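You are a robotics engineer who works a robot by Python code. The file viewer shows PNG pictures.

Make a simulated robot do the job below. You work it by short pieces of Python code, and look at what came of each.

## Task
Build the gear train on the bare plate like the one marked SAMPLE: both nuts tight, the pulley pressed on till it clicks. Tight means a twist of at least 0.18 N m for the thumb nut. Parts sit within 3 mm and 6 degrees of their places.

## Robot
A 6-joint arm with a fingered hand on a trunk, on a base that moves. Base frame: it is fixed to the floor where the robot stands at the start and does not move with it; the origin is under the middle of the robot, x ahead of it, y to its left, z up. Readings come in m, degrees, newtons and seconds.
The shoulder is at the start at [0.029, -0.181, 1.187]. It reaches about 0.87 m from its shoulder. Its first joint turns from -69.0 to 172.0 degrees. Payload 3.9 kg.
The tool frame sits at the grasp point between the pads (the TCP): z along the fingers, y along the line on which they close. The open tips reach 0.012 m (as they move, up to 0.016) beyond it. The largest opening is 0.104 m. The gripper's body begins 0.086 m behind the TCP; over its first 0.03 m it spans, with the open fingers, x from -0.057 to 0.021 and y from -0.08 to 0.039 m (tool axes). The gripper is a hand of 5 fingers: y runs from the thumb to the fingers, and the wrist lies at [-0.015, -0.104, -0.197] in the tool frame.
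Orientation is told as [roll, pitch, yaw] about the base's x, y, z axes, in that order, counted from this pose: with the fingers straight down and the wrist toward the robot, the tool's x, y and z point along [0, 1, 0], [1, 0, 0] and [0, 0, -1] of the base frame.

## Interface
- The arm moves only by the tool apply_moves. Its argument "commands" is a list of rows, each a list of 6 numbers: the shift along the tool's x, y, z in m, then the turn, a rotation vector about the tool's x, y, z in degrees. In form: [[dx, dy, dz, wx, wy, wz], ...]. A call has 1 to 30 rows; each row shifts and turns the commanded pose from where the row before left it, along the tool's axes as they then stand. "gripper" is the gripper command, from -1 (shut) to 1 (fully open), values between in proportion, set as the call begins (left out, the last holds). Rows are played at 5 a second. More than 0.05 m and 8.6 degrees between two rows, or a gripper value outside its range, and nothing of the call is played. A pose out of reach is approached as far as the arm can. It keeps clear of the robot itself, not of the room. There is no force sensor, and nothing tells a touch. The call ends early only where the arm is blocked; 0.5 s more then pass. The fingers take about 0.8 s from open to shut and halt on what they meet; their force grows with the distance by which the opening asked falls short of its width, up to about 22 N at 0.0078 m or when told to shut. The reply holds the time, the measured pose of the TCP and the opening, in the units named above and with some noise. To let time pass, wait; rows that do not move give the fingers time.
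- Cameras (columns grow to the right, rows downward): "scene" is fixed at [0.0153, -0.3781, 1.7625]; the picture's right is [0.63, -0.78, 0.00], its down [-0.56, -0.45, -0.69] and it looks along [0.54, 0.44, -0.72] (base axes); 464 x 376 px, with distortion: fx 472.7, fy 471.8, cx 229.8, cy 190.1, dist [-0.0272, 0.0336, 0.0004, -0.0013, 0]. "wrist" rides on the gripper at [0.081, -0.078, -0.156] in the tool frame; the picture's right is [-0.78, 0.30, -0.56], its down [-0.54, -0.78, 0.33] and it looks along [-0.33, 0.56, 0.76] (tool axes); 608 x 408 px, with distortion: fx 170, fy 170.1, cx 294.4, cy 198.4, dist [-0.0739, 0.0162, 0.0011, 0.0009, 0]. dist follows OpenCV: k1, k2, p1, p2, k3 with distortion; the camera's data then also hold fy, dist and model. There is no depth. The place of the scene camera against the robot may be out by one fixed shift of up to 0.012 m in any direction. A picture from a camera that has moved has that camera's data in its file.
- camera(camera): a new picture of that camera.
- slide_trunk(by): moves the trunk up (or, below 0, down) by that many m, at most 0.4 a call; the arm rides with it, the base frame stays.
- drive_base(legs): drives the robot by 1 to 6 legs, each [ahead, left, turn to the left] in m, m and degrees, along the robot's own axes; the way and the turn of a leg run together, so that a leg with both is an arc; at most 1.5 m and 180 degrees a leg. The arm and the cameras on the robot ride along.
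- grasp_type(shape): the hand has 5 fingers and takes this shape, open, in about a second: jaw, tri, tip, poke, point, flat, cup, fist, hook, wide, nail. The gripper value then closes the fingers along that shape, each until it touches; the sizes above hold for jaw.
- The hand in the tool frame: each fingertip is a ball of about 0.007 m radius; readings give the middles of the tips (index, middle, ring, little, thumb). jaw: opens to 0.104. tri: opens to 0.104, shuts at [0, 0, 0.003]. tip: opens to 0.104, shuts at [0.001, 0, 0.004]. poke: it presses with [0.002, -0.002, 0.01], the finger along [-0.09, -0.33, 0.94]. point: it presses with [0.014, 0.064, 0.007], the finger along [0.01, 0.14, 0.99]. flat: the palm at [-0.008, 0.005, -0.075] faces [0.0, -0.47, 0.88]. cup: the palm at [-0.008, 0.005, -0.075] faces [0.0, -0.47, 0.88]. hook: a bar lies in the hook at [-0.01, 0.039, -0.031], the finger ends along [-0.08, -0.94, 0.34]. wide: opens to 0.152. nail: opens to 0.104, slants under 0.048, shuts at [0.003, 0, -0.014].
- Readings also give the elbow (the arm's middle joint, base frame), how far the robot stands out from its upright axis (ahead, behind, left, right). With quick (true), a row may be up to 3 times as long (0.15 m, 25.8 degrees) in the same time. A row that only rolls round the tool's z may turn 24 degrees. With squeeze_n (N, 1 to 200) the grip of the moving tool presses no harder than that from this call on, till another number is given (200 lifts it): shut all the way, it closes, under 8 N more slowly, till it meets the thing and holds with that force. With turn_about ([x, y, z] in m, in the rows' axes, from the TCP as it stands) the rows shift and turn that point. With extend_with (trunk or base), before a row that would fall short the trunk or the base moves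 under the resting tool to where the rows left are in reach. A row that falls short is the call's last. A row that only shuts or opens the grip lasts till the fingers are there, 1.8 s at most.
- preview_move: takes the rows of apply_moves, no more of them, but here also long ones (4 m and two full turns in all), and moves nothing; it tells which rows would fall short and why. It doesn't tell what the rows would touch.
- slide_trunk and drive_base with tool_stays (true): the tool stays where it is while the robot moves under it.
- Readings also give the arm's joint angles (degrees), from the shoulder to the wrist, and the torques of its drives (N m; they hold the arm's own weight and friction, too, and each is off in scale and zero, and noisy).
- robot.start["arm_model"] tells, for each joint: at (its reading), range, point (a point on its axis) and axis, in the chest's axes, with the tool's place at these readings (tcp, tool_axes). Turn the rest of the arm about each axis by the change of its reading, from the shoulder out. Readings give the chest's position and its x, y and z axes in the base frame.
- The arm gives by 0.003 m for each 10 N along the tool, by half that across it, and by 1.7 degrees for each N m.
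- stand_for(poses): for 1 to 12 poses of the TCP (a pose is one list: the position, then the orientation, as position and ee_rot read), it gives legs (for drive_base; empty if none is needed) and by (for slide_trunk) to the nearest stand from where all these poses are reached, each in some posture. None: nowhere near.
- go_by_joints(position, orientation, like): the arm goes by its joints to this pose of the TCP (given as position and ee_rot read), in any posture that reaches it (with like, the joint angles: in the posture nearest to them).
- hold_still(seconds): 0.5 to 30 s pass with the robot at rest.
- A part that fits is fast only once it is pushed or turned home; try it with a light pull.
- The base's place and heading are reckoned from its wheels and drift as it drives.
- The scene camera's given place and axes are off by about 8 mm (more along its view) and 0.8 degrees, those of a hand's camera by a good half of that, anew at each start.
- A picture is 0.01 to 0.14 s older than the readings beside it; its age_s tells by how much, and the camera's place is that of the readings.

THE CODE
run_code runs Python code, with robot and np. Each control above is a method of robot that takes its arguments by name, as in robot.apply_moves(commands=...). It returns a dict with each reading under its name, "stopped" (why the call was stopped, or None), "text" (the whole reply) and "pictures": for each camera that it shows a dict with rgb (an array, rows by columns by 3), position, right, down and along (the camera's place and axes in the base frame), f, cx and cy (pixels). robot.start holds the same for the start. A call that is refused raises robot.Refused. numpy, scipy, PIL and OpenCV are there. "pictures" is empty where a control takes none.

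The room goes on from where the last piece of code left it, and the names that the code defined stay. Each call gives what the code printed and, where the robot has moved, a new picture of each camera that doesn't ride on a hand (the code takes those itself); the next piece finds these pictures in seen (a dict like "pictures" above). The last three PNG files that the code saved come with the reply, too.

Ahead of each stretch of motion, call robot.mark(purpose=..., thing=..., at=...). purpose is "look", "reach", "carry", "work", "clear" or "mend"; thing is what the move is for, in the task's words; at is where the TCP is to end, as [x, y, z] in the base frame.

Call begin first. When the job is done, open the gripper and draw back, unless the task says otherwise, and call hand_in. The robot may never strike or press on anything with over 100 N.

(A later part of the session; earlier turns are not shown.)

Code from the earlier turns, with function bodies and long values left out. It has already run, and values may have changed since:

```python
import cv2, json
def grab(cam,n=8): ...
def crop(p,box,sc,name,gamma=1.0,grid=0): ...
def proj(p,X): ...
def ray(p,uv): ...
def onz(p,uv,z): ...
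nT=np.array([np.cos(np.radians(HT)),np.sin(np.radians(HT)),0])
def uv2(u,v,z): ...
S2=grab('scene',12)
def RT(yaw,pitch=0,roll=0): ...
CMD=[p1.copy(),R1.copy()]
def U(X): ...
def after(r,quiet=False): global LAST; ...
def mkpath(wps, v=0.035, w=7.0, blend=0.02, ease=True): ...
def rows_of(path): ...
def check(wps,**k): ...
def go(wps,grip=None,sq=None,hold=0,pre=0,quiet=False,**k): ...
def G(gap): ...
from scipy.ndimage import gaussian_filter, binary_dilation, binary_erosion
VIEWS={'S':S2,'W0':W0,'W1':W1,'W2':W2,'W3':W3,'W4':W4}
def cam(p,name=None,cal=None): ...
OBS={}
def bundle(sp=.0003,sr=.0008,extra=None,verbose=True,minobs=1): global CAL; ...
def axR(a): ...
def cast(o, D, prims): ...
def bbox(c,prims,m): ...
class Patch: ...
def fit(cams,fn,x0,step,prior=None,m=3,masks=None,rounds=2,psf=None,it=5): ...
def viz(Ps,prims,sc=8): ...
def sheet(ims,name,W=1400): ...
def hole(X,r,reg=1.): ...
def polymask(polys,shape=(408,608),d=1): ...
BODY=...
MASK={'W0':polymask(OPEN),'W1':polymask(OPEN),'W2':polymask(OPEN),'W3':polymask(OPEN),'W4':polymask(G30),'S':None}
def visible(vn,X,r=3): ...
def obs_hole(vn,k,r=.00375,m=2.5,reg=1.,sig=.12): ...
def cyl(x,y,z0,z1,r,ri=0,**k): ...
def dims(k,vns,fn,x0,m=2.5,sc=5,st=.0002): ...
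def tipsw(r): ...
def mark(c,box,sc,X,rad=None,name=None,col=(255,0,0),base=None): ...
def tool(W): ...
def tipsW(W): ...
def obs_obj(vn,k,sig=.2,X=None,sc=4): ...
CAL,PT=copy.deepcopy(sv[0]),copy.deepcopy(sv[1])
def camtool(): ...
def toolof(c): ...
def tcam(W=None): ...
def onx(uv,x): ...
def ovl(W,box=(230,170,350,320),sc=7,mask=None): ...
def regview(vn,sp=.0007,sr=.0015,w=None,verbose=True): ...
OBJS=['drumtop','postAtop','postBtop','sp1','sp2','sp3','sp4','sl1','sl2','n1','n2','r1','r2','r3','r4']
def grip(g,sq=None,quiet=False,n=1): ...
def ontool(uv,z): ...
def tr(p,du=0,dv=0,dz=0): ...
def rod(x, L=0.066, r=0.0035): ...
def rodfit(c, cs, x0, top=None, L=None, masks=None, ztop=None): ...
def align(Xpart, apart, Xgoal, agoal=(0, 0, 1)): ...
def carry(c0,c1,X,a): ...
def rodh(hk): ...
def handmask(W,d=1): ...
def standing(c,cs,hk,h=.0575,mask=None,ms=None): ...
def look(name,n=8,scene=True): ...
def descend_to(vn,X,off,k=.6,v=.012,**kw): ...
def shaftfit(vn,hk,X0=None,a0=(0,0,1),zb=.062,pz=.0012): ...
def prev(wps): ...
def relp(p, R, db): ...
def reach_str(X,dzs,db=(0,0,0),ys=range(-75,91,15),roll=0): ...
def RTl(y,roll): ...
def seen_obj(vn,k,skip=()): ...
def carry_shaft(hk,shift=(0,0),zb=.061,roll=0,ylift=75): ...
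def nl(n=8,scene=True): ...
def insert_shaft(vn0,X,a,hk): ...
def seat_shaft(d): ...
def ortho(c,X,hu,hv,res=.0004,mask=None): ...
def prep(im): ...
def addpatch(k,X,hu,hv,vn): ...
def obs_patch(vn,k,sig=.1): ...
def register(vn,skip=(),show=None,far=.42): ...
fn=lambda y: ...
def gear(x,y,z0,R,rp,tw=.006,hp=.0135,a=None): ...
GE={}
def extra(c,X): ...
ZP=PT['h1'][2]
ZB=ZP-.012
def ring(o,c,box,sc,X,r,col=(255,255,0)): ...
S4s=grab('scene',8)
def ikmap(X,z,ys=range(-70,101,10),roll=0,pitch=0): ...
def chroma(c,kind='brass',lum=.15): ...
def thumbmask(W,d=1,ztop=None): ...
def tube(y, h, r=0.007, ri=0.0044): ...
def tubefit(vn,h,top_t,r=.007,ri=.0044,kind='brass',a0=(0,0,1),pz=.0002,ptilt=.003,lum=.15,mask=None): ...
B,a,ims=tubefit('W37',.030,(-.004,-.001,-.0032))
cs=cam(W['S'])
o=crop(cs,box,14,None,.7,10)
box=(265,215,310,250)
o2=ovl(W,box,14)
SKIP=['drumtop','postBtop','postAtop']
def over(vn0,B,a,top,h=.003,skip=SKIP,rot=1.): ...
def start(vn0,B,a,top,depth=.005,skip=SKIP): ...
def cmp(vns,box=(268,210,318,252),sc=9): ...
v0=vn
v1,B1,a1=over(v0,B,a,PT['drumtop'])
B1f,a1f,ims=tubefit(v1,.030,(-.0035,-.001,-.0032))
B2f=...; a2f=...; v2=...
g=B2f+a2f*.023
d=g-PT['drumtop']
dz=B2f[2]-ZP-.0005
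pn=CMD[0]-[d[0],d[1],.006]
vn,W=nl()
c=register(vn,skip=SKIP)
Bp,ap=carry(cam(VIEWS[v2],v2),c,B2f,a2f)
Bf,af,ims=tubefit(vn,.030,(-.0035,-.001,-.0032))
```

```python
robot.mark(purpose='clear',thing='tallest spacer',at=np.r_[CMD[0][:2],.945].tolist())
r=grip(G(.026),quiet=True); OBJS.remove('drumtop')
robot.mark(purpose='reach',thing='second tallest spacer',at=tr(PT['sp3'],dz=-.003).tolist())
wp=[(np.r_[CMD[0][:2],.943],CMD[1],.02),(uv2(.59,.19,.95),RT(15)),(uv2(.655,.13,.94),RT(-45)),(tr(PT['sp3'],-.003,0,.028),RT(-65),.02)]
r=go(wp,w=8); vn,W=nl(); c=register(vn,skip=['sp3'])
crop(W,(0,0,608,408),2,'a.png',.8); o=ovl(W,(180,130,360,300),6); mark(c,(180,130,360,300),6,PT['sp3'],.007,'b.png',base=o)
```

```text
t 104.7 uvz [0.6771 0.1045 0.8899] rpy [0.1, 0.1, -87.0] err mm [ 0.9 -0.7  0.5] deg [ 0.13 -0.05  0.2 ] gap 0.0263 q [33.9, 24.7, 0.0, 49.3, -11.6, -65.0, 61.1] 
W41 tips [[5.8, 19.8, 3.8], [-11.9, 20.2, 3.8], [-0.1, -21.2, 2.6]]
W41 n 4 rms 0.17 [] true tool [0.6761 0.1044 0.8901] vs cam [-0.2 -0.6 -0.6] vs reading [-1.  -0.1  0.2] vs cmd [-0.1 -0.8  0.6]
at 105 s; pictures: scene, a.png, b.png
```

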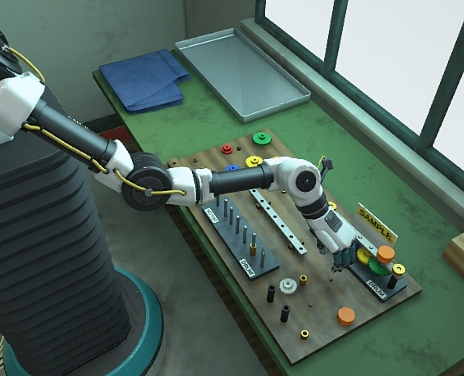

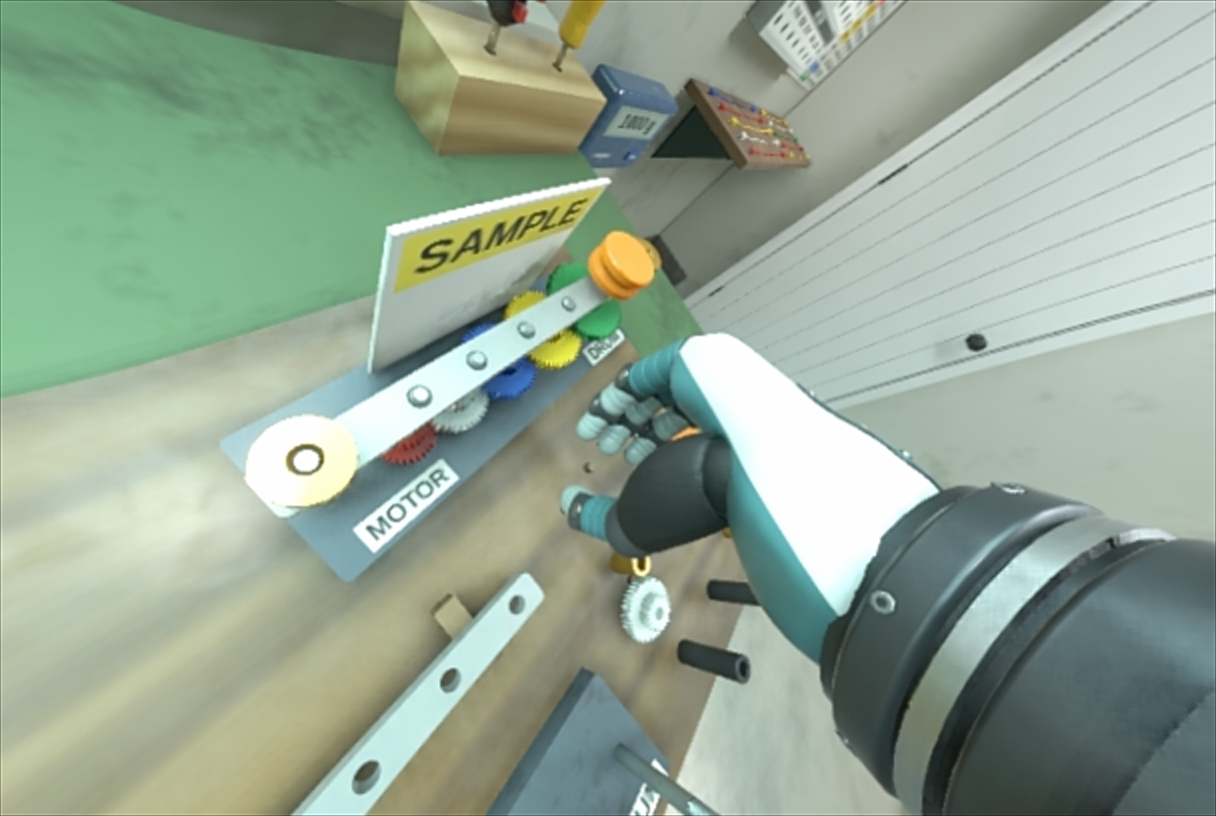

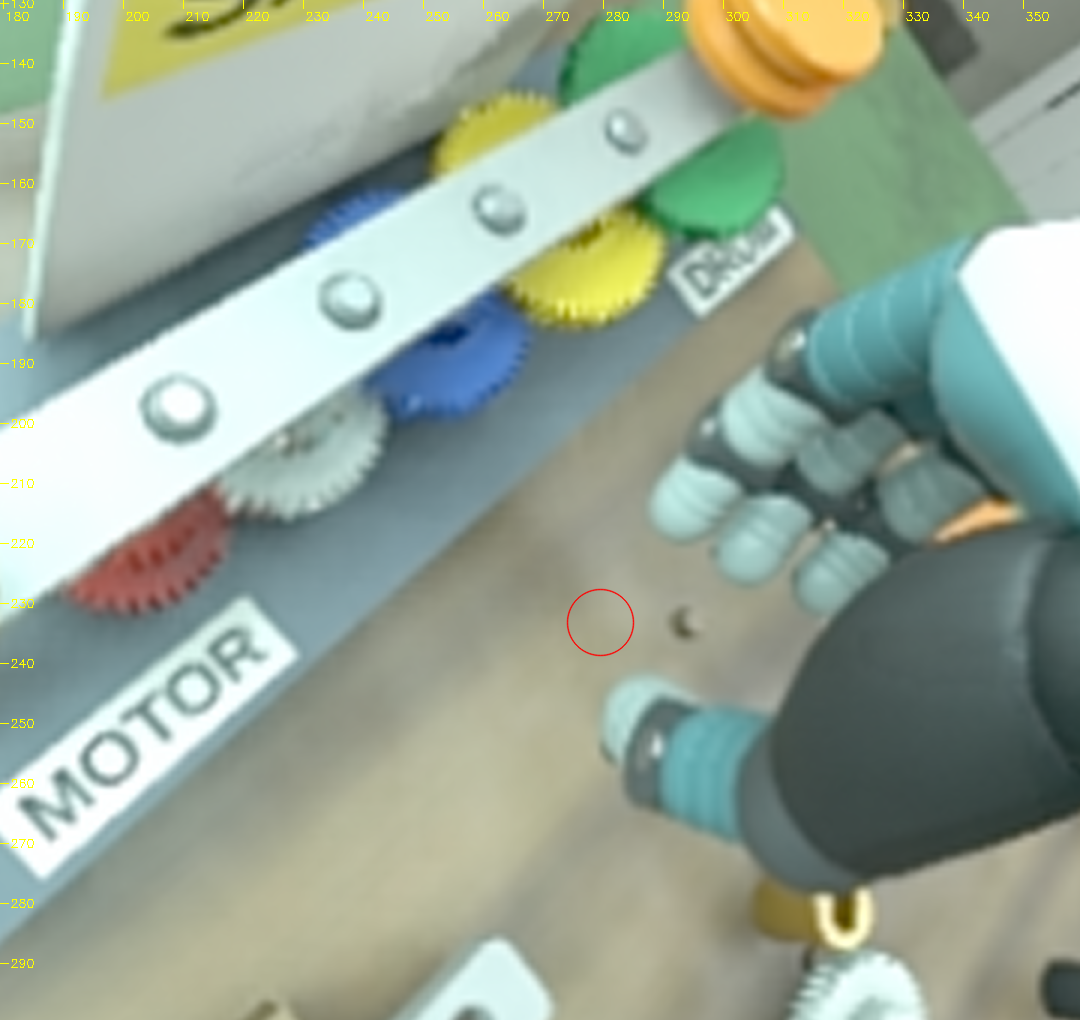

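```python
Sn=grab('scene',8); cs=cam(Sn)
sheet([crop(S4s,(235,225,365,350),5,None,.7,10),crop(Sn,(235,225,365,350),5,None,.7,10)],'a.png')
df=np.abs(Sn['rgb']-S4s['rgb']).max(-1); crop(np.dstack([df*3]*3),(140,110,440,376),3.5,'b.png')
Xn=onz(c,(319.8,280.7),PT['sp3'][2])[0]; print(U(Xn),proj(cs,Xn),U(PT['white']))
crop(W,(295,265,345,325),14,'c.png',.7,10)
```

```text
[0.5973 0.099  0.8614] [[303.4307 277.4723]] [0.5602 0.1084 0.8567]
at 105 s; pictures: a.png, b.png, c.png
```

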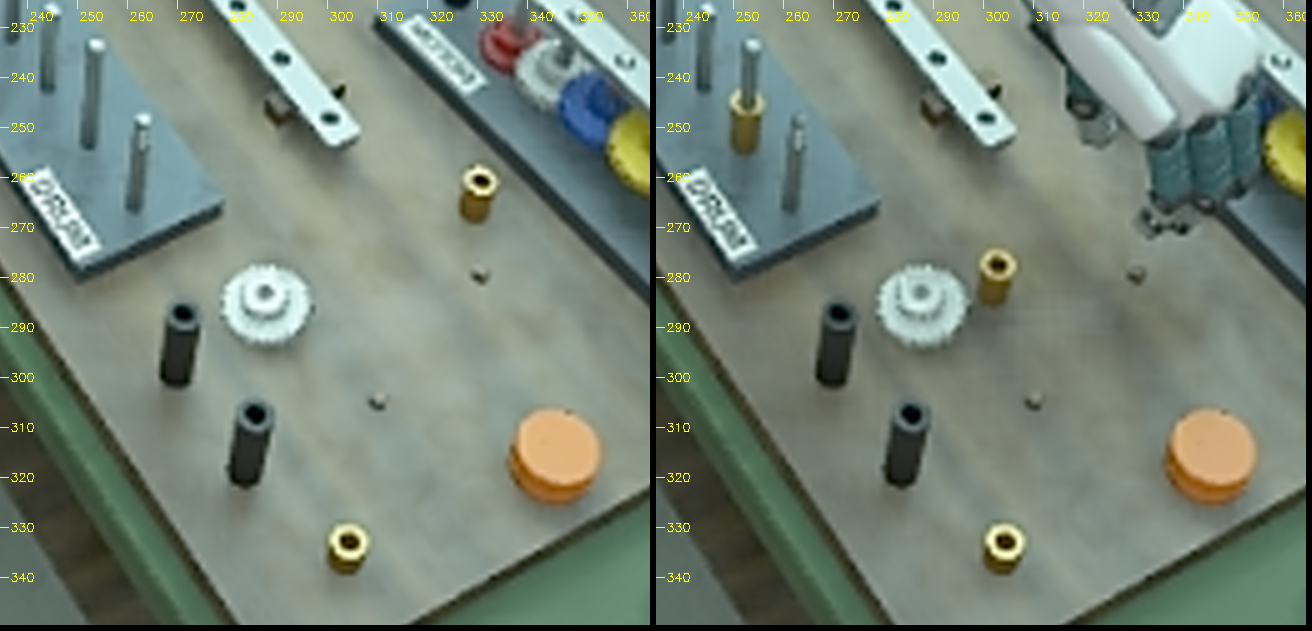

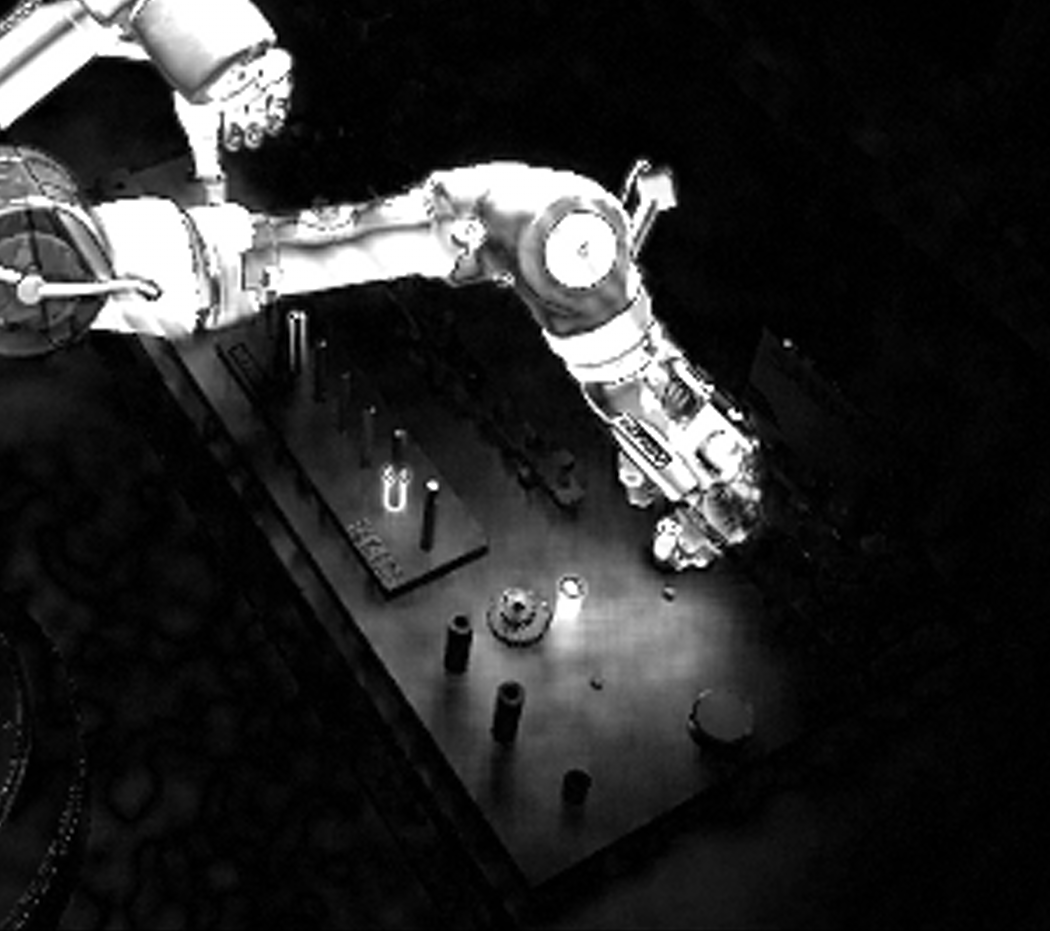

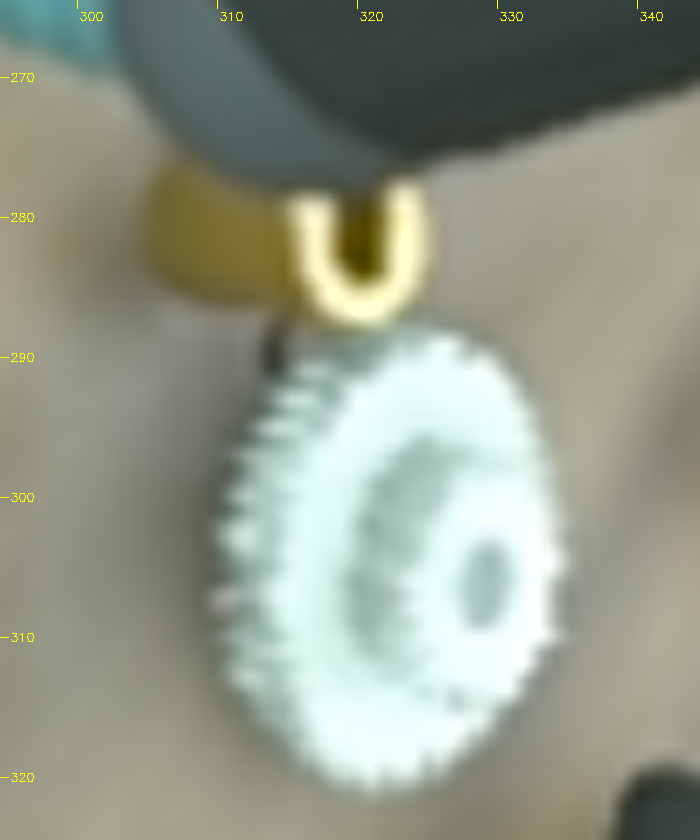

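```python
for key in [k for k in OBS if k[1]=='sp3']: OBS.pop(key)
x,s_,Ps,rms=fit([c,cs],lambda x:[cyl(x[0],x[1],PT['sp3'][2]-.0225,PT['sp3'][2],.007,.0044)],Xn[:2],.0002,masks=[MASK[vn],None]); PT['sp3']=np.r_[x,PT['sp3'][2]]; print(U(PT['sp3']))
PT['white']=np.r_[GE['white'][:2],ZB+.0145]
robot.mark(purpose='reach',thing='second tallest spacer',at=tr(PT['sp3'],dz=-.003).tolist())
Rg=RT(-62); pt=PT['sp3']-Rg@np.array([-.003,-.0005,-.004])
r=go([(tr(pt,dz=.028),Rg,.025),(pt,Rg,.012)]); vn,W=nl(scene=False); s_,im=seen_obj(vn,'sp3')
sheet([im,ovl(W,(250,195,345,290),7)],'a.png')
```

```text
[0.5959 0.0993 0.8614]
t 106.5 uvz [0.5966 0.1003 0.856 ] rpy [0.1, -0.1, -84.5] err mm [-2.2  0.  -1.4] deg [-0.04 -0.14 -0.3 ] gap 0.0263 q [13.7, 30.1, 0.0, 70.1, -3.8, -67.1, 64.0] 
W42 tips [[5.8, 19.8, 3.8], [-11.9, 20.2, 3.8], [-0.1, -21.2, 2.6]]
W42 n 5 rms 0.43 [('postBtop', [-0.5, -0.7]), ('sl1', [0.9, 0.2])] true tool [0.5979 0.1005 0.8565] vs cam [-0.3 -0.4 -1.5] vs reading [1.3 0.2 0.5] vs cmd [-0.9  0.2 -0.9]
sp3 seen [-1.4 -0.1 -4.9] map [-2.3  0.1 -4.9]
at 106 s; pictures: scene, a.png
```

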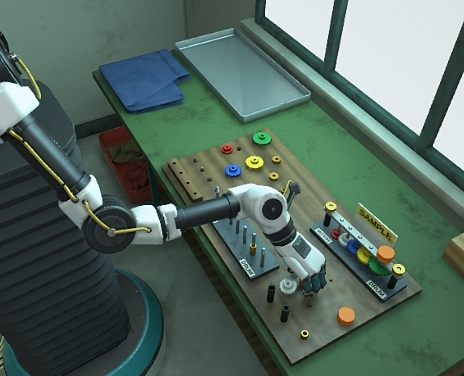

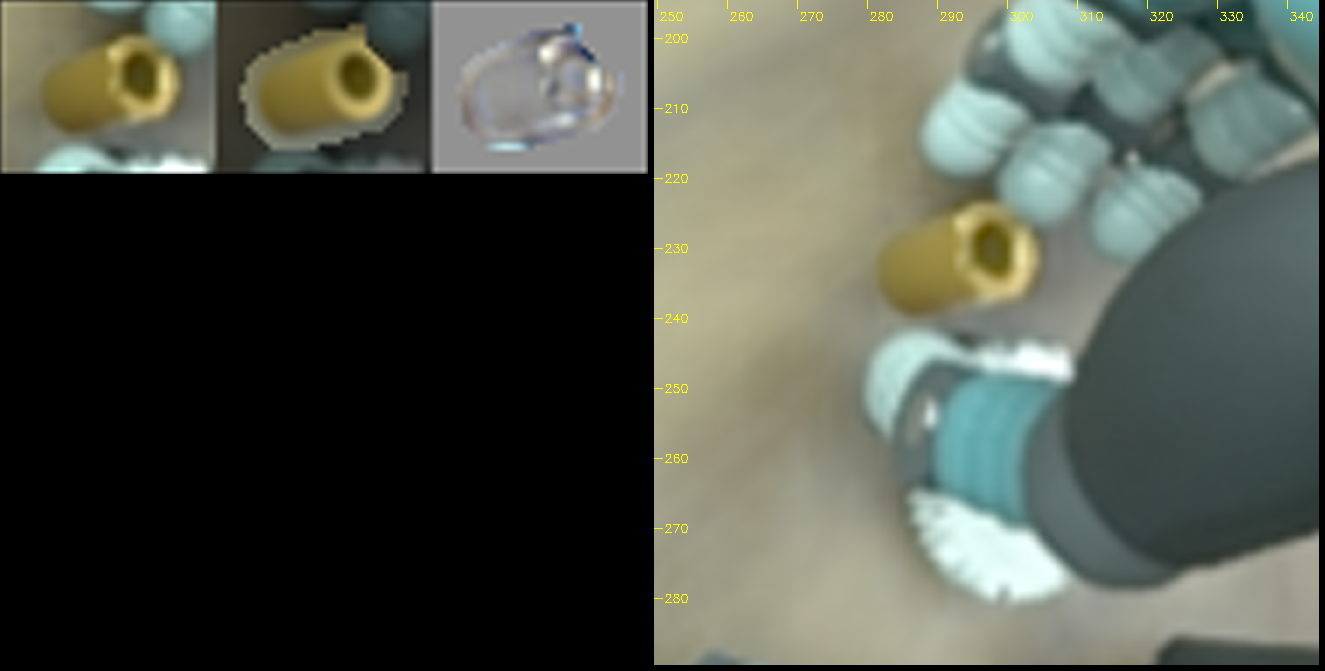

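```python
r=grip(-1,5); vg,Wg=nl(4,False); OBJS.remove('sp3'); p0=CMD[0].copy(); Rg=CMD[1]
HS=.0585
robot.mark(purpose='carry',thing='second tallest spacer',at=tr(PT['h4'],dz=.019).tolist())
r=go([(tr(p0,dz=.02),Rg,.012),(tr(p0,0,.015,.07),RT(-48),.03),(uv2(.585,.2,.946),RT(-5)),(uv2(.555,.25,.945),RT(15)),(tr(PT['h4'],0,.002,HS+.032),RT(20),.02)],w=8)
vn,W=nl(); c=register(vn,skip=SKIP); p,R=toolof(c)
u=proj(cam(S2),p)[0].astype(int)
sheet([ovl(Wg,(268,210,318,252),9),ovl(W,(250,205,320,265),9),crop(W['S'],(u[0]-18,u[1]-10,u[0]+18,u[1]+30),14,None,.7,10)],'a.png')
```

```text
t 108.0 uvz [0.5968 0.1    0.8563] rpy [0.1, -0.1, -84.5] err mm [-2.  -0.2 -1.1] deg [-0.04 -0.14 -0.3 ] gap 0.008 q [13.7, 30.1, 0.0, 70.1, -3.8, -67.1, 64.1] 
W43 tips [[5.4, 10.4, 4.1], [-11.3, 9.2, 3.8], [0.2, -13.1, 2.1]]
t 111.5 uvz [0.5339 0.2563 0.9455] rpy [0.1, -0.2, -2.1] err mm [-2.  -1.2  2.8] deg [ 0.16 -0.15  0.1 ] gap 0.0053 q [-17.6, 61.2, 0.0, 115.5, 52.1, -48.9, 7.8] 
W44 tips [[5.4, 10.4, 4.1], [-11.3, 9.2, 3.8], [-1.0, -13.9, 2.6]]
W44 n 12 rms 0.15 [] true tool [0.5343 0.2567 0.9455] vs cam [-1.1 -0.3  0. ] vs reading [ 0.4  0.3 -0. ] vs cmd [-1.6 -0.9  2.8]
at 111 s; pictures: scene, a.png
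```

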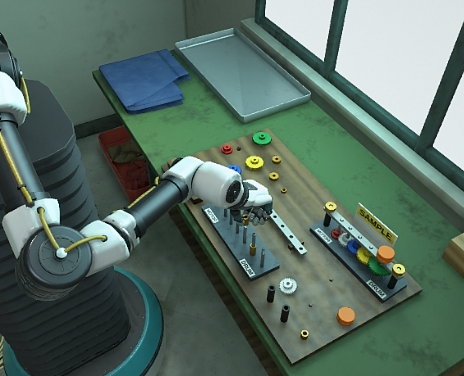

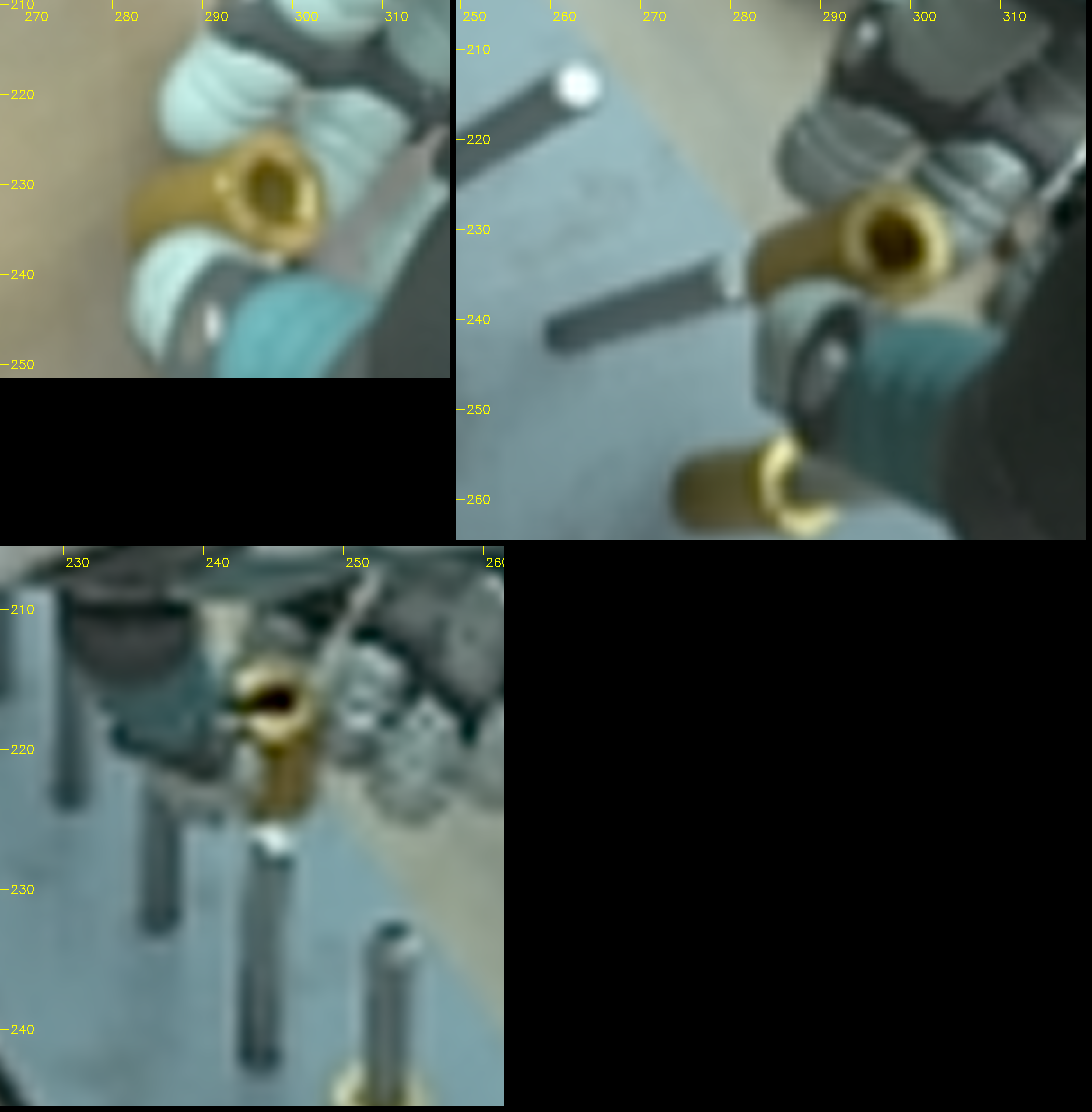

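```python
def shaft_top(hk,cams,masks,h=None,z0=0,ph=.0004):
    h=h or HS
    fn=lambda y:[dict(c=PT[hk]+[y[0],y[1],0],a=(y[2]*20,y[3]*20,1),z0=z0,z1=y[4]-.0012,r=.0035),dict(c=PT[hk]+[y[0],y[1],0],a=(y[2]*20,y[3]*20,1),z0=y[4]-.0012,z1=y[4],r=.0028,reg=3.)]
    y,s_,Ps,rms=fit(cams,fn,[0,0,0,0,h],.0002,masks=masks,prior=[.0003,.0003,.002,.002,ph],rounds=3,m=2); top=PT[hk]+[y[0],y[1],0]+np.array([y[2]*20,y[3]*20,1])*y[4]
    print(hk,'foot',(U(np.r_[y[:2],0])*1e3).round(1)[:2],'top',(U(top-PT[hk])*1e3).round(1),'sd',(s_*1e3).round(2),'rms',rms.round(1)); return top,viz(Ps,fn(y),5)
def primmask(c,prims,d=1):
    H,Wd=c['rgb'].shape[:2]; x0,y0,x1,y1=bbox(c,prims,3); gx,gy=np.meshgrid(np.arange(x0,x1),np.arange(y0,y1)); ID,_,_=cast(c['position'],ray(c,np.c_[gx.ravel(),gy.ravel()]),prims)
    m=np.zeros((H,Wd),bool); m[y0:y1,x0:x1]=(ID>0).reshape(gx.shape); return binary_dilation(m,iterations=d) if d else m
def tubefit2(vn,h,top_t,r=.007,ri=.0044,kind='brass',pz=.0007,ptilt=.003,lum=.15,ms=None):
    W=VIEWS[vn]; c=cam(W,vn); cs=cam(W['S']); p,R=toolof(c); T0=p+R@np.array(top_t); m=thumbmask(W,0); tp=p+W['tips']@R.T
    ms=primmask(cs,[dict(ball=tp[4],r=.006),dict(ball=tp[4]+R@[0,-.008,-.012],r=.008),dict(ball=tp[4]+R@[0,-.014,-.024],r=.009)],0) if ms is None else ms
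    fn=lambda y:tube(y,h,r,ri); y,s_,Ps,rms=fit([chroma(x,kind,lum) if kind else x for x in(c,cs)],fn,[*T0,0,0],.0002,masks=[m,ms],prior=[.003,.003,pz,ptilt,ptilt],rounds=3,m=2)
    a=np.r_[y[3:]*40,1]; a/=np.linalg.norm(a); B=y[:3]-a*h; tt=R.T@(y[:3]-p)
    print('tool top',(tt*1e3).round(1),'bottom',(R.T@(B-p)*1e3).round(1),'axis',U(a),'sd',(s_*1e3).round(2),'rms',rms.round(1)); return B,a,tt,viz(Ps,fn(y),6)
B,a,tt,ims=tubefit2(vn,.0225,(-.003,-.001,-.0045)); cs=cam(W['S']); pr=tube([*(B+a*.0225),a[0]/40,a[1]/40],.0225)
top,im2=shaft_top('h4',[c,cs],[MASK[vn]|primmask(c,pr,0),primmask(cs,pr,0)],ph=.003); print('bottom vs top',U(B-top)*1e3)
_,im3=shaft_top('h3',[c,cam(S4s)],[MASK[vn],None],ph=.003)
sheet(ims+im2+im3,'a.png')
```

```text
tool top [-3.1 -1.3 -4.8] bottom [-2.2 -1.  17.7] axis [ 0.0032 -0.0435  0.9991] sd [0.22 0.23 0.33 0.49 0.48] rms [6.7 6.9]
h4 foot [-0.4  0.1] top [-0.1  0.  58.5] sd [0.1  0.1  0.15 0.16 0.34] rms [3.5 6. ]
bottom vs top [-1.7072 -1.2759 17.0134]
h3 foot [-0.6 -0.1] top [ 0.5 -0.2 58.9] sd [0.13 0.11 0.13 0.11 0.23] rms [4.  5.1]
at 111 s; pictures: a.png
```

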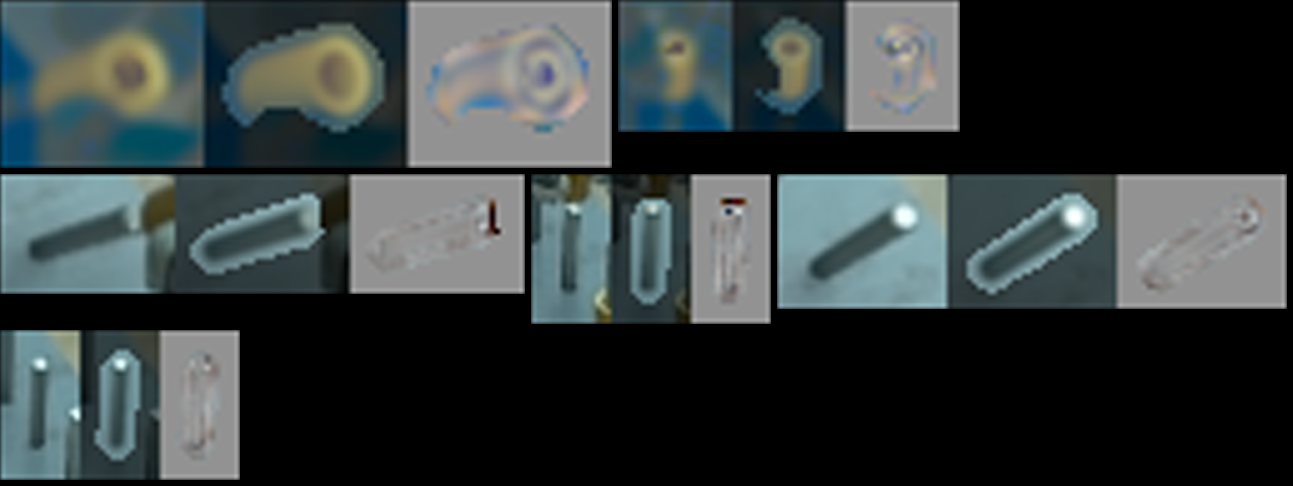

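```python
v0=vn; v1,B1,a1=over(v0,B,a,top,rot=.8); B1f,a1f,tt1,ims=tubefit2(v1,.0225,tt,pz=.0002); print(U(B1f-top)*1e3)
if np.linalg.norm(B1f-B1)<.0012:
    v2,B2,a2=start(v1,(B1+B1f)/2,a1,top); B2f,a2f,tt2,ims=tubefit2(v2,.0225,tt,pz=.002); sheet(cmp([v0,v1,v2]),'a.png')
else: sheet(cmp([v0,v1])+ims,'a.png')
```

```text
t 113.5 uvz [0.5369 0.2592 0.9284] rpy [-1.8, 0.6, -2.2] err mm [-0.7 -0.2 -0.2] deg [0.1  0.09 0.01] gap 0.0053 q [-14.0, 53.1, 0.0, 114.0, 47.0, -54.8, 3.1] 
W45 tips [[5.4, 10.4, 4.1], [-12.2, 9.2, 3.9], [-1.0, -13.6, 3.4]]
W45 n 12 rms 0.2 [('sp2', [0.7, 0.1])] true tool [0.5367 0.2599 0.9287] vs cam [-0.5  0.8  0.5] vs reading [-0.2  0.8  0.3] vs cmd [-0.9  0.5  0.1]
pred vs top [0.66 1.3  0.32] [ 0.0049 -0.0058  1.    ]
tool top [-2.5 -1.1 -4.8] bottom [-2.7 -1.6 17.7] axis [0.0195 0.048  0.9987] sd [0.16 0.19 0.17 0.6  0.5 ] rms [7.6 7.4]
[0.262  0.6326 0.3503]
t 114.5 uvz [0.5357 0.2579 0.922 ] rpy [-1.8, 0.6, -2.2] err mm [-1.5 -0.5 -1.3] deg [0.1  0.09 0.01] gap 0.0053 q [-13.9, 52.3, 0.0, 113.2, 46.9, -54.6, 2.2] 
W46 tips [[5.4, 10.4, 4.1], [-12.2, 9.2, 3.9], [-1.0, -13.6, 3.4]]
W46 n 12 rms 0.15 [('sp2', [0.6, 0.1])] true tool [0.5365 0.2583 0.9235] vs cam [-0.3 -0.1 -0.5] vs reading [0.9 0.4 1.5] vs cmd [-0.6 -0.1  0.2]
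pred vs top [ 0.23 -0.6  -4.87] [ 0.0077 -0.0064  1.    ]
tool top [-2.3 -1.1 -5.2] bottom [-2.6 -2.6 17.2] axis [0.0608 0.067  0.9959] sd [0.21 0.23 0.35 0.43 0.45] rms [7.1 6.1]
at 115 s; pictures: scene, a.png
```

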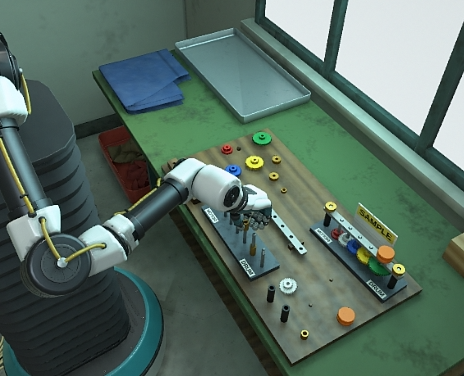

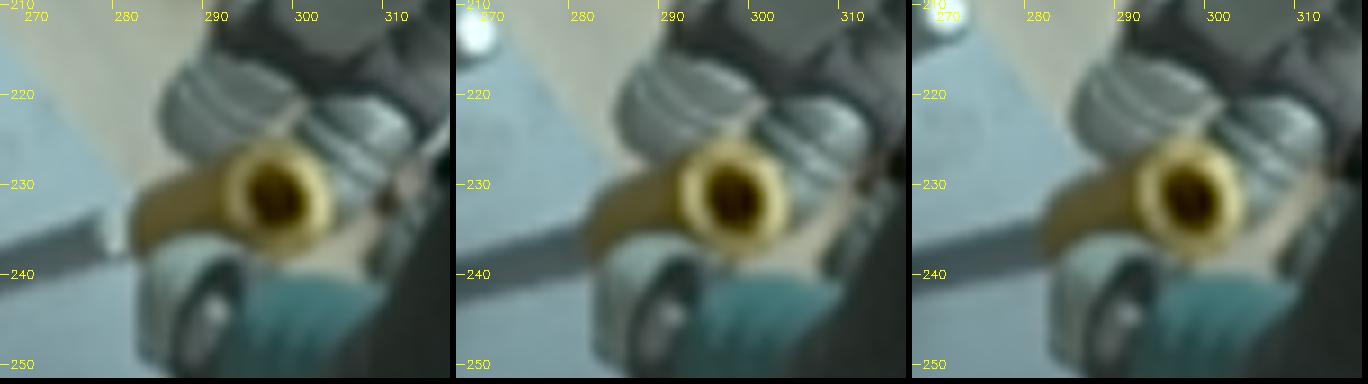

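```python
ERR=np.array([-.0007,0,0])[0]*nT+np.array([0,0,.0002])
def over(vn0,B,a,top,h=.004,skip=SKIP,rot=1.):
    p,R=toolof(cam(VIEWS[vn0],vn0)); e=p-CMD[0]
    aa=a*rot+np.array([0,0,1.])*(1-rot); pn,Rn=align(B-e+ERR,aa,tr(top,dz=h)); dz=CMD[0][2]-pn[2]
    wp=[(tr(pn,dz=min(dz*.6,.012)),Rn,.006),(pn,Rn,.005)] if dz>.005 else [(pn,Rn,.004)]
    go(wp,w=2.5); vn,W=nl(); c=register(vn,skip=skip); Bp,ap=carry(cam(VIEWS[vn0],vn0),c,B,a); print('pred vs top',(U(Bp-top)*1e3).round(2),U(ap)); return vn,Bp,ap
def slide_down(vn0,g,zb,hk,zend,v=.012):
    # g: point of the part's axis at the fingertips, zb: height of its underside now
    d=g-PT[hk]; dz=zb-zend; pn=CMD[0]-[d[0]*.8,d[1]*.8,.006]; print('off axis',(U(d)*1e3).round(1)[:2],'down',round(dz*1e3,1))
    go([(pn,CMD[1],.004),(tr(pn,dz=-dz+.012),CMD[1],v),(tr(pn,dz=-dz+.006),CMD[1],.005)]); vn,W=nl(); c=register(vn,skip=SKIP); return vn
OBJS.remove('sp2')
vn=slide_down(v2,B2f+a2f*.014,B2[2],'h4',ZP+.0005); W=VIEWS[vn]; Bp,ap=carry(cam(VIEWS[v2],v2),cam(W,vn),B2,a2); print(U(Bp-PT['h4'])*1e3)
sheet([ovl(W,(255,190,345,270),9)],'a.png')
```

```text
off axis [-0.1 -0.2] down 53.2
t 116.5 uvz [0.5361 0.2578 0.8715] rpy [-2.0, 0.4, -2.2] err mm [-1.1 -0.8  1.4] deg [-0.02 -0.16  0.01] gap 0.0053 q [-11.3, 42.4, 0.0, 105.8, 43.5, -53.9, -7.2] 
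W47 tips [[5.4, 10.4, 4.1], [-12.2, 9.2, 3.9], [-1.0, -13.6, 3.4]]
W47 n 11 rms 0.07 [] true tool [0.5369 0.259  0.8718] vs cam [-0.8  0.1  0. ] vs reading [0.8 1.2 0.3] vs cmd [-0.3  0.4  1.7]
[ 0.6839 -0.0004  1.9435]
at 117 s; pictures: scene, a.png
```

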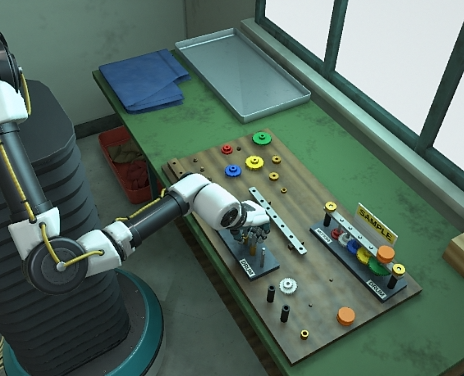

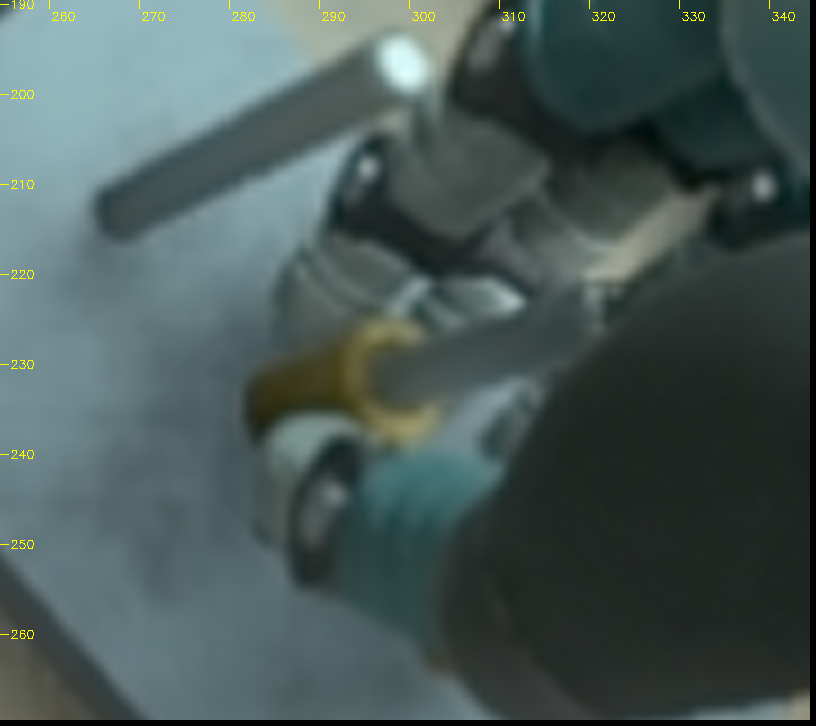

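```python
ZB=.8386
def release(thing,gap=.026):
    robot.mark(purpose='clear',thing=thing,at=np.r_[CMD[0][:2],.943].tolist()); grip(G(gap),quiet=True)
release('second tallest spacer')
robot.mark(purpose='reach',thing='15 mm spacer',at=tr(PT['sp2'],dz=-.002).tolist())
Rg=RT(-20); pt=PT['sp2']-Rg@np.array([-.0025,-.0005,-.002])
r=go([(np.r_[CMD[0][:2],.942],CMD[1],.02),(uv2(.555,.19,.945),RT(5)),(uv2(.55,.07,.93),RT(-15)),(tr(pt,dz=.04),Rg,.03),(tr(pt,dz=.018),Rg,.015)])
vn,W=nl(); s_,im=seen_obj(vn,'sp2',['postAtop'])
sheet([im,ovl(W,(220,165,345,290),6)],'a.png')
```

```text
t 121.8 uvz [ 0.5239 -0.0072  0.8701] rpy [0.1, 0.1, -42.1] err mm [-1.2 -0.8  0.5] deg [0.13 0.06 0.1 ] gap 0.0246 q [-7.9, 58.4, 0.0, 71.9, 54.2, -36.3, 12.1] 
W48 tips [[5.9, 19.9, 3.8], [-10.5, 21.2, 3.5], [0.3, -20.8, 2.6]]
W48 n 5 rms 0.18 [] true tool [ 0.5239 -0.0061  0.8696] vs cam [-1.3 -0.  -0.8] vs reading [-0.1  1.1 -0.5] vs cmd [-1.3  0.3  0. ]
sp2 seen [-2.3  1.  16. ] map [-2.4  0.8 16. ]
at 122 s; pictures: scene, a.png
```

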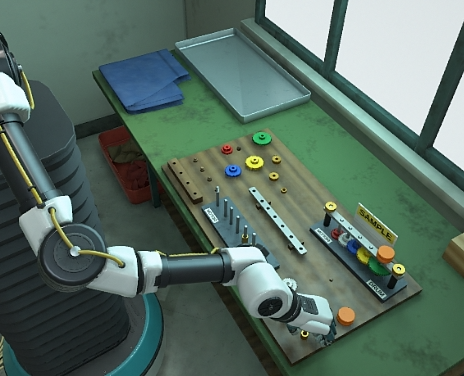

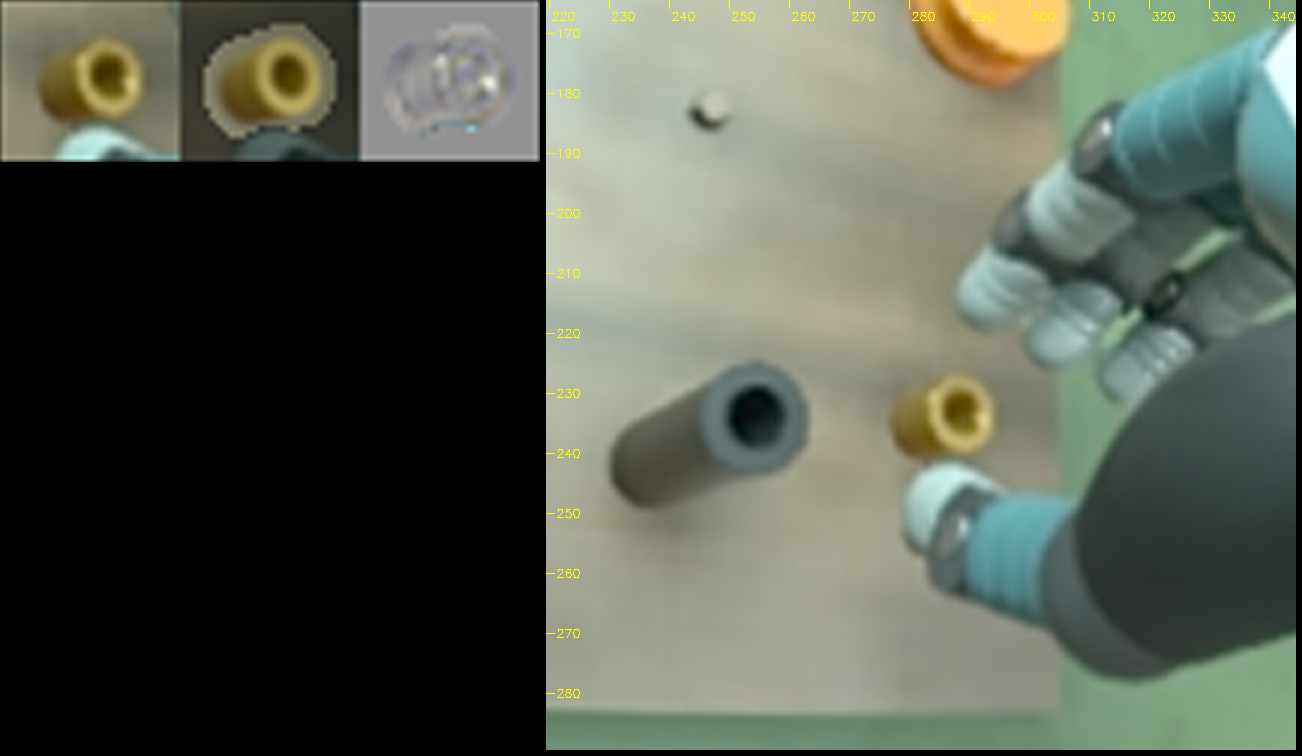

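```python
r=descend_to(vn,PT['sp2'],(-.0025,0,-.002),k=.8)
vg,Wg=nl(scene=False); s_,im=seen_obj(vg,'sp2',['postAtop'])
assert abs(s_[0]+.0025)<.002 and abs(s_[1])<.0025
r=grip(-1,5); p0=CMD[0].copy(); Rg=CMD[1]
robot.mark(purpose='carry',thing='15 mm spacer',at=tr(PT['h3'],dz=.013).tolist())
r=go([(tr(p0,dz=.02),Rg,.012),(tr(p0,.012,0,.065),RT(-18),.03),(uv2(.57,.13,.945),RT(0)),(uv2(.565,.26,.942),RT(17)),(tr(PT['h3'],.001,.002,HS+.027),RT(20),.02)],w=8)
vn,W=nl(); c=register(vn,skip=SKIP); cs=cam(W['S'])
def spacer_vs(vn,h,tt,hk,z0=0,**k):
    W=VIEWS[vn]; c=cam(W,vn); cs=cam(W['S']); B,a,tt,ims=tubefit2(vn,h,tt,**k); pr=tube([*(B+a*h),a[0]/40,a[1]/40],h)
    top,im2=shaft_top(hk,[c,cs],[MASK[vn]|primmask(c,pr,1),primmask(cs,pr,1)],z0=z0); print('bottom vs top',U(B-top)*1e3); return B,a,tt,top,ims+im2
B,a,tt,top,ims=spacer_vs(vn,.015,(-.003,-.001,s_[2]),'h3'); sheet(ims+[ovl(W,(250,205,320,265),8)],'a.png')
```

```text
t 122.7 uvz [ 0.5248 -0.0069  0.8518] rpy [0.2, 0.0, -42.1] err mm [-0.9 -0.5  0.2] deg [ 0.19 -0.07  0.1 ] gap 0.0246 q [-4.2, 55.0, 0.0, 67.8, 53.7, -36.4, 7.5] 
W49 tips [[5.9, 19.9, 3.8], [-10.5, 21.2, 3.5], [0.3, -20.8, 2.6]]
W49 n 4 rms 0.2 [] true tool [ 0.5252 -0.0059  0.8515] vs cam [-0.4 -0.2  0.2] vs reading [ 0.4  1.  -0.3] vs cmd [-0.6  0.5 -0.1]
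sp2 seen [-3.  -0.5 -2.1] map [-2.9 -0.4 -2.1]
t 124.2 uvz [ 0.5244 -0.0072  0.8518] rpy [0.1, 0.0, -42.1] err mm [-1.3 -0.8  0.2] deg [ 0.09 -0.03  0.1 ] gap 0.0045 q [-4.3, 55.0, 0.0, 67.8, 53.6, -36.4, 7.6] 
t 128.2 uvz [0.5371 0.2944 0.9371] rpy [0.0, -0.2, -2.2] err mm [-0.1  2.  -0.6] deg [ 0.07 -0.19 -0.  ] gap 0.0038 q [-12.0, 48.0, 0.0, 117.6, 44.1, -59.8, 4.6] 
W50 tips [[5.8, 9.4, 4.0], [-10.6, 11.3, 4.1], [1.1, -10.9, 3.0]]
W50 n 10 rms 0.11 [] true tool [0.5368 0.2936 0.937 ] vs cam [-0.8 -0.2 -0.3] vs reading [-0.3 -0.9 -0.1] vs cmd [-0.4  1.1 -0.7]
tool top [-4.8  0.4 -2.8] bottom [-3.6  1.1 12.1] axis [-0.0202 -0.0988  0.9949] sd [0.23 0.24 0.33 0.87 0.73] rms [7.  6.1]
h3 foot [-0.4  0.2] top [ 0.3 -0.3 58.3] sd [0.13 0.14 0.19 0.2  0.28] rms [3.6 5.5]
bottom vs top [ 2.5895  0.3919 14.4283]
at 128 s; pictures: scene, a.png
```

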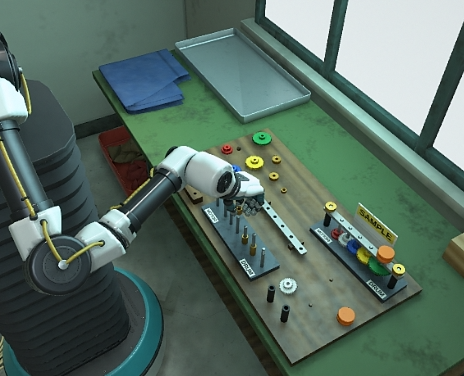

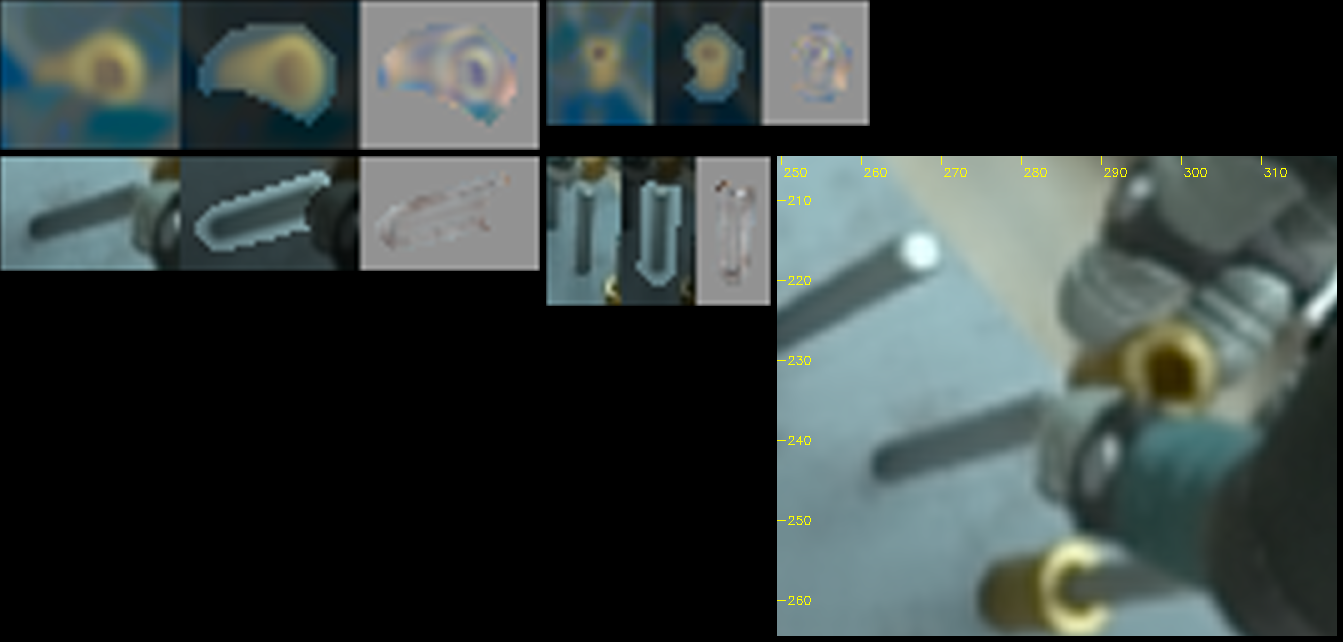

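```python
v0=vn; v1,B1,a1=over(v0,B,a,top,rot=.6); B1f,a1f,tt1,ims=tubefit2(v1,.015,tt,pz=.0002); print(U(B1f-top)*1e3)
if np.linalg.norm(B1f-B1)<.0012:
    v2,B2,a2=start(v1,(B1+B1f)/2,a1,top); B2f,a2f,tt2,ims=tubefit2(v2,.015,tt,pz=.002); sheet(cmp([v0,v1,v2]),'a.png')
else: sheet(cmp([v0,v1])+ims,'a.png')
```

```text
t 129.3 uvz [0.5349 0.2954 0.9269] rpy [-2.9, 1.8, -2.3] err mm [-0.1  1.5  0.7] deg [ 0.06  0.   -0.05] gap 0.0054 q [-10.2, 42.6, 0.0, 117.1, 38.5, -64.9, 1.5] 
W51 tips [[5.8, 9.4, 4.0], [-10.6, 11.3, 4.1], [0.1, -10.9, 3.1]]
W51 n 10 rms 0.08 [] true tool [0.5352 0.2939 0.927 ] vs cam [-0.1 -0.7 -1.1] vs reading [ 0.3 -1.5  0.1] vs cmd [0.2 0.  0.8]
pred vs top [0.85 0.02 4.56] [-0.0041 -0.0396  0.9992]
tool top [-4.5  1.  -2.9] bottom [-4.2  0.3 12.1] axis [0.0665 0.0531 0.9964] sd [0.15 0.18 0.18 0.59 0.75] rms [6.2 4.7]
[ 0.2911 -0.8532  4.6495]
t 130.6 uvz [0.5355 0.2925 0.9164] rpy [-2.9, 1.8, -2.3] err mm [ 1.  -1.8 -0.2] deg [ 0.06  0.   -0.05] gap 0.0054 q [-10.1, 41.1, 0.0, 115.7, 37.8, -64.3, 0.0] 
W52 tips [[5.8, 9.4, 4.0], [-10.6, 11.3, 4.1], [0.1, -10.9, 3.1]]
W52 n 10 rms 0.13 [] true tool [0.5353 0.2935 0.917 ] vs cam [ 0.  -0.8  1.4] vs reading [-0.2  0.9  0.6] vs cmd [ 0.8 -0.8  0.4]
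pred vs top [ 0.64 -0.88 -5.39] [-0.0054 -0.0388  0.9992]
tool top [-4.9  1.2 -2.6] bottom [-4.6 -0.5 12.3] axis [0.126  0.0789 0.9889] sd [0.24 0.28 0.41 0.57 0.51] rms [6.9 4.5]
at 131 s; pictures: scene, a.png
```

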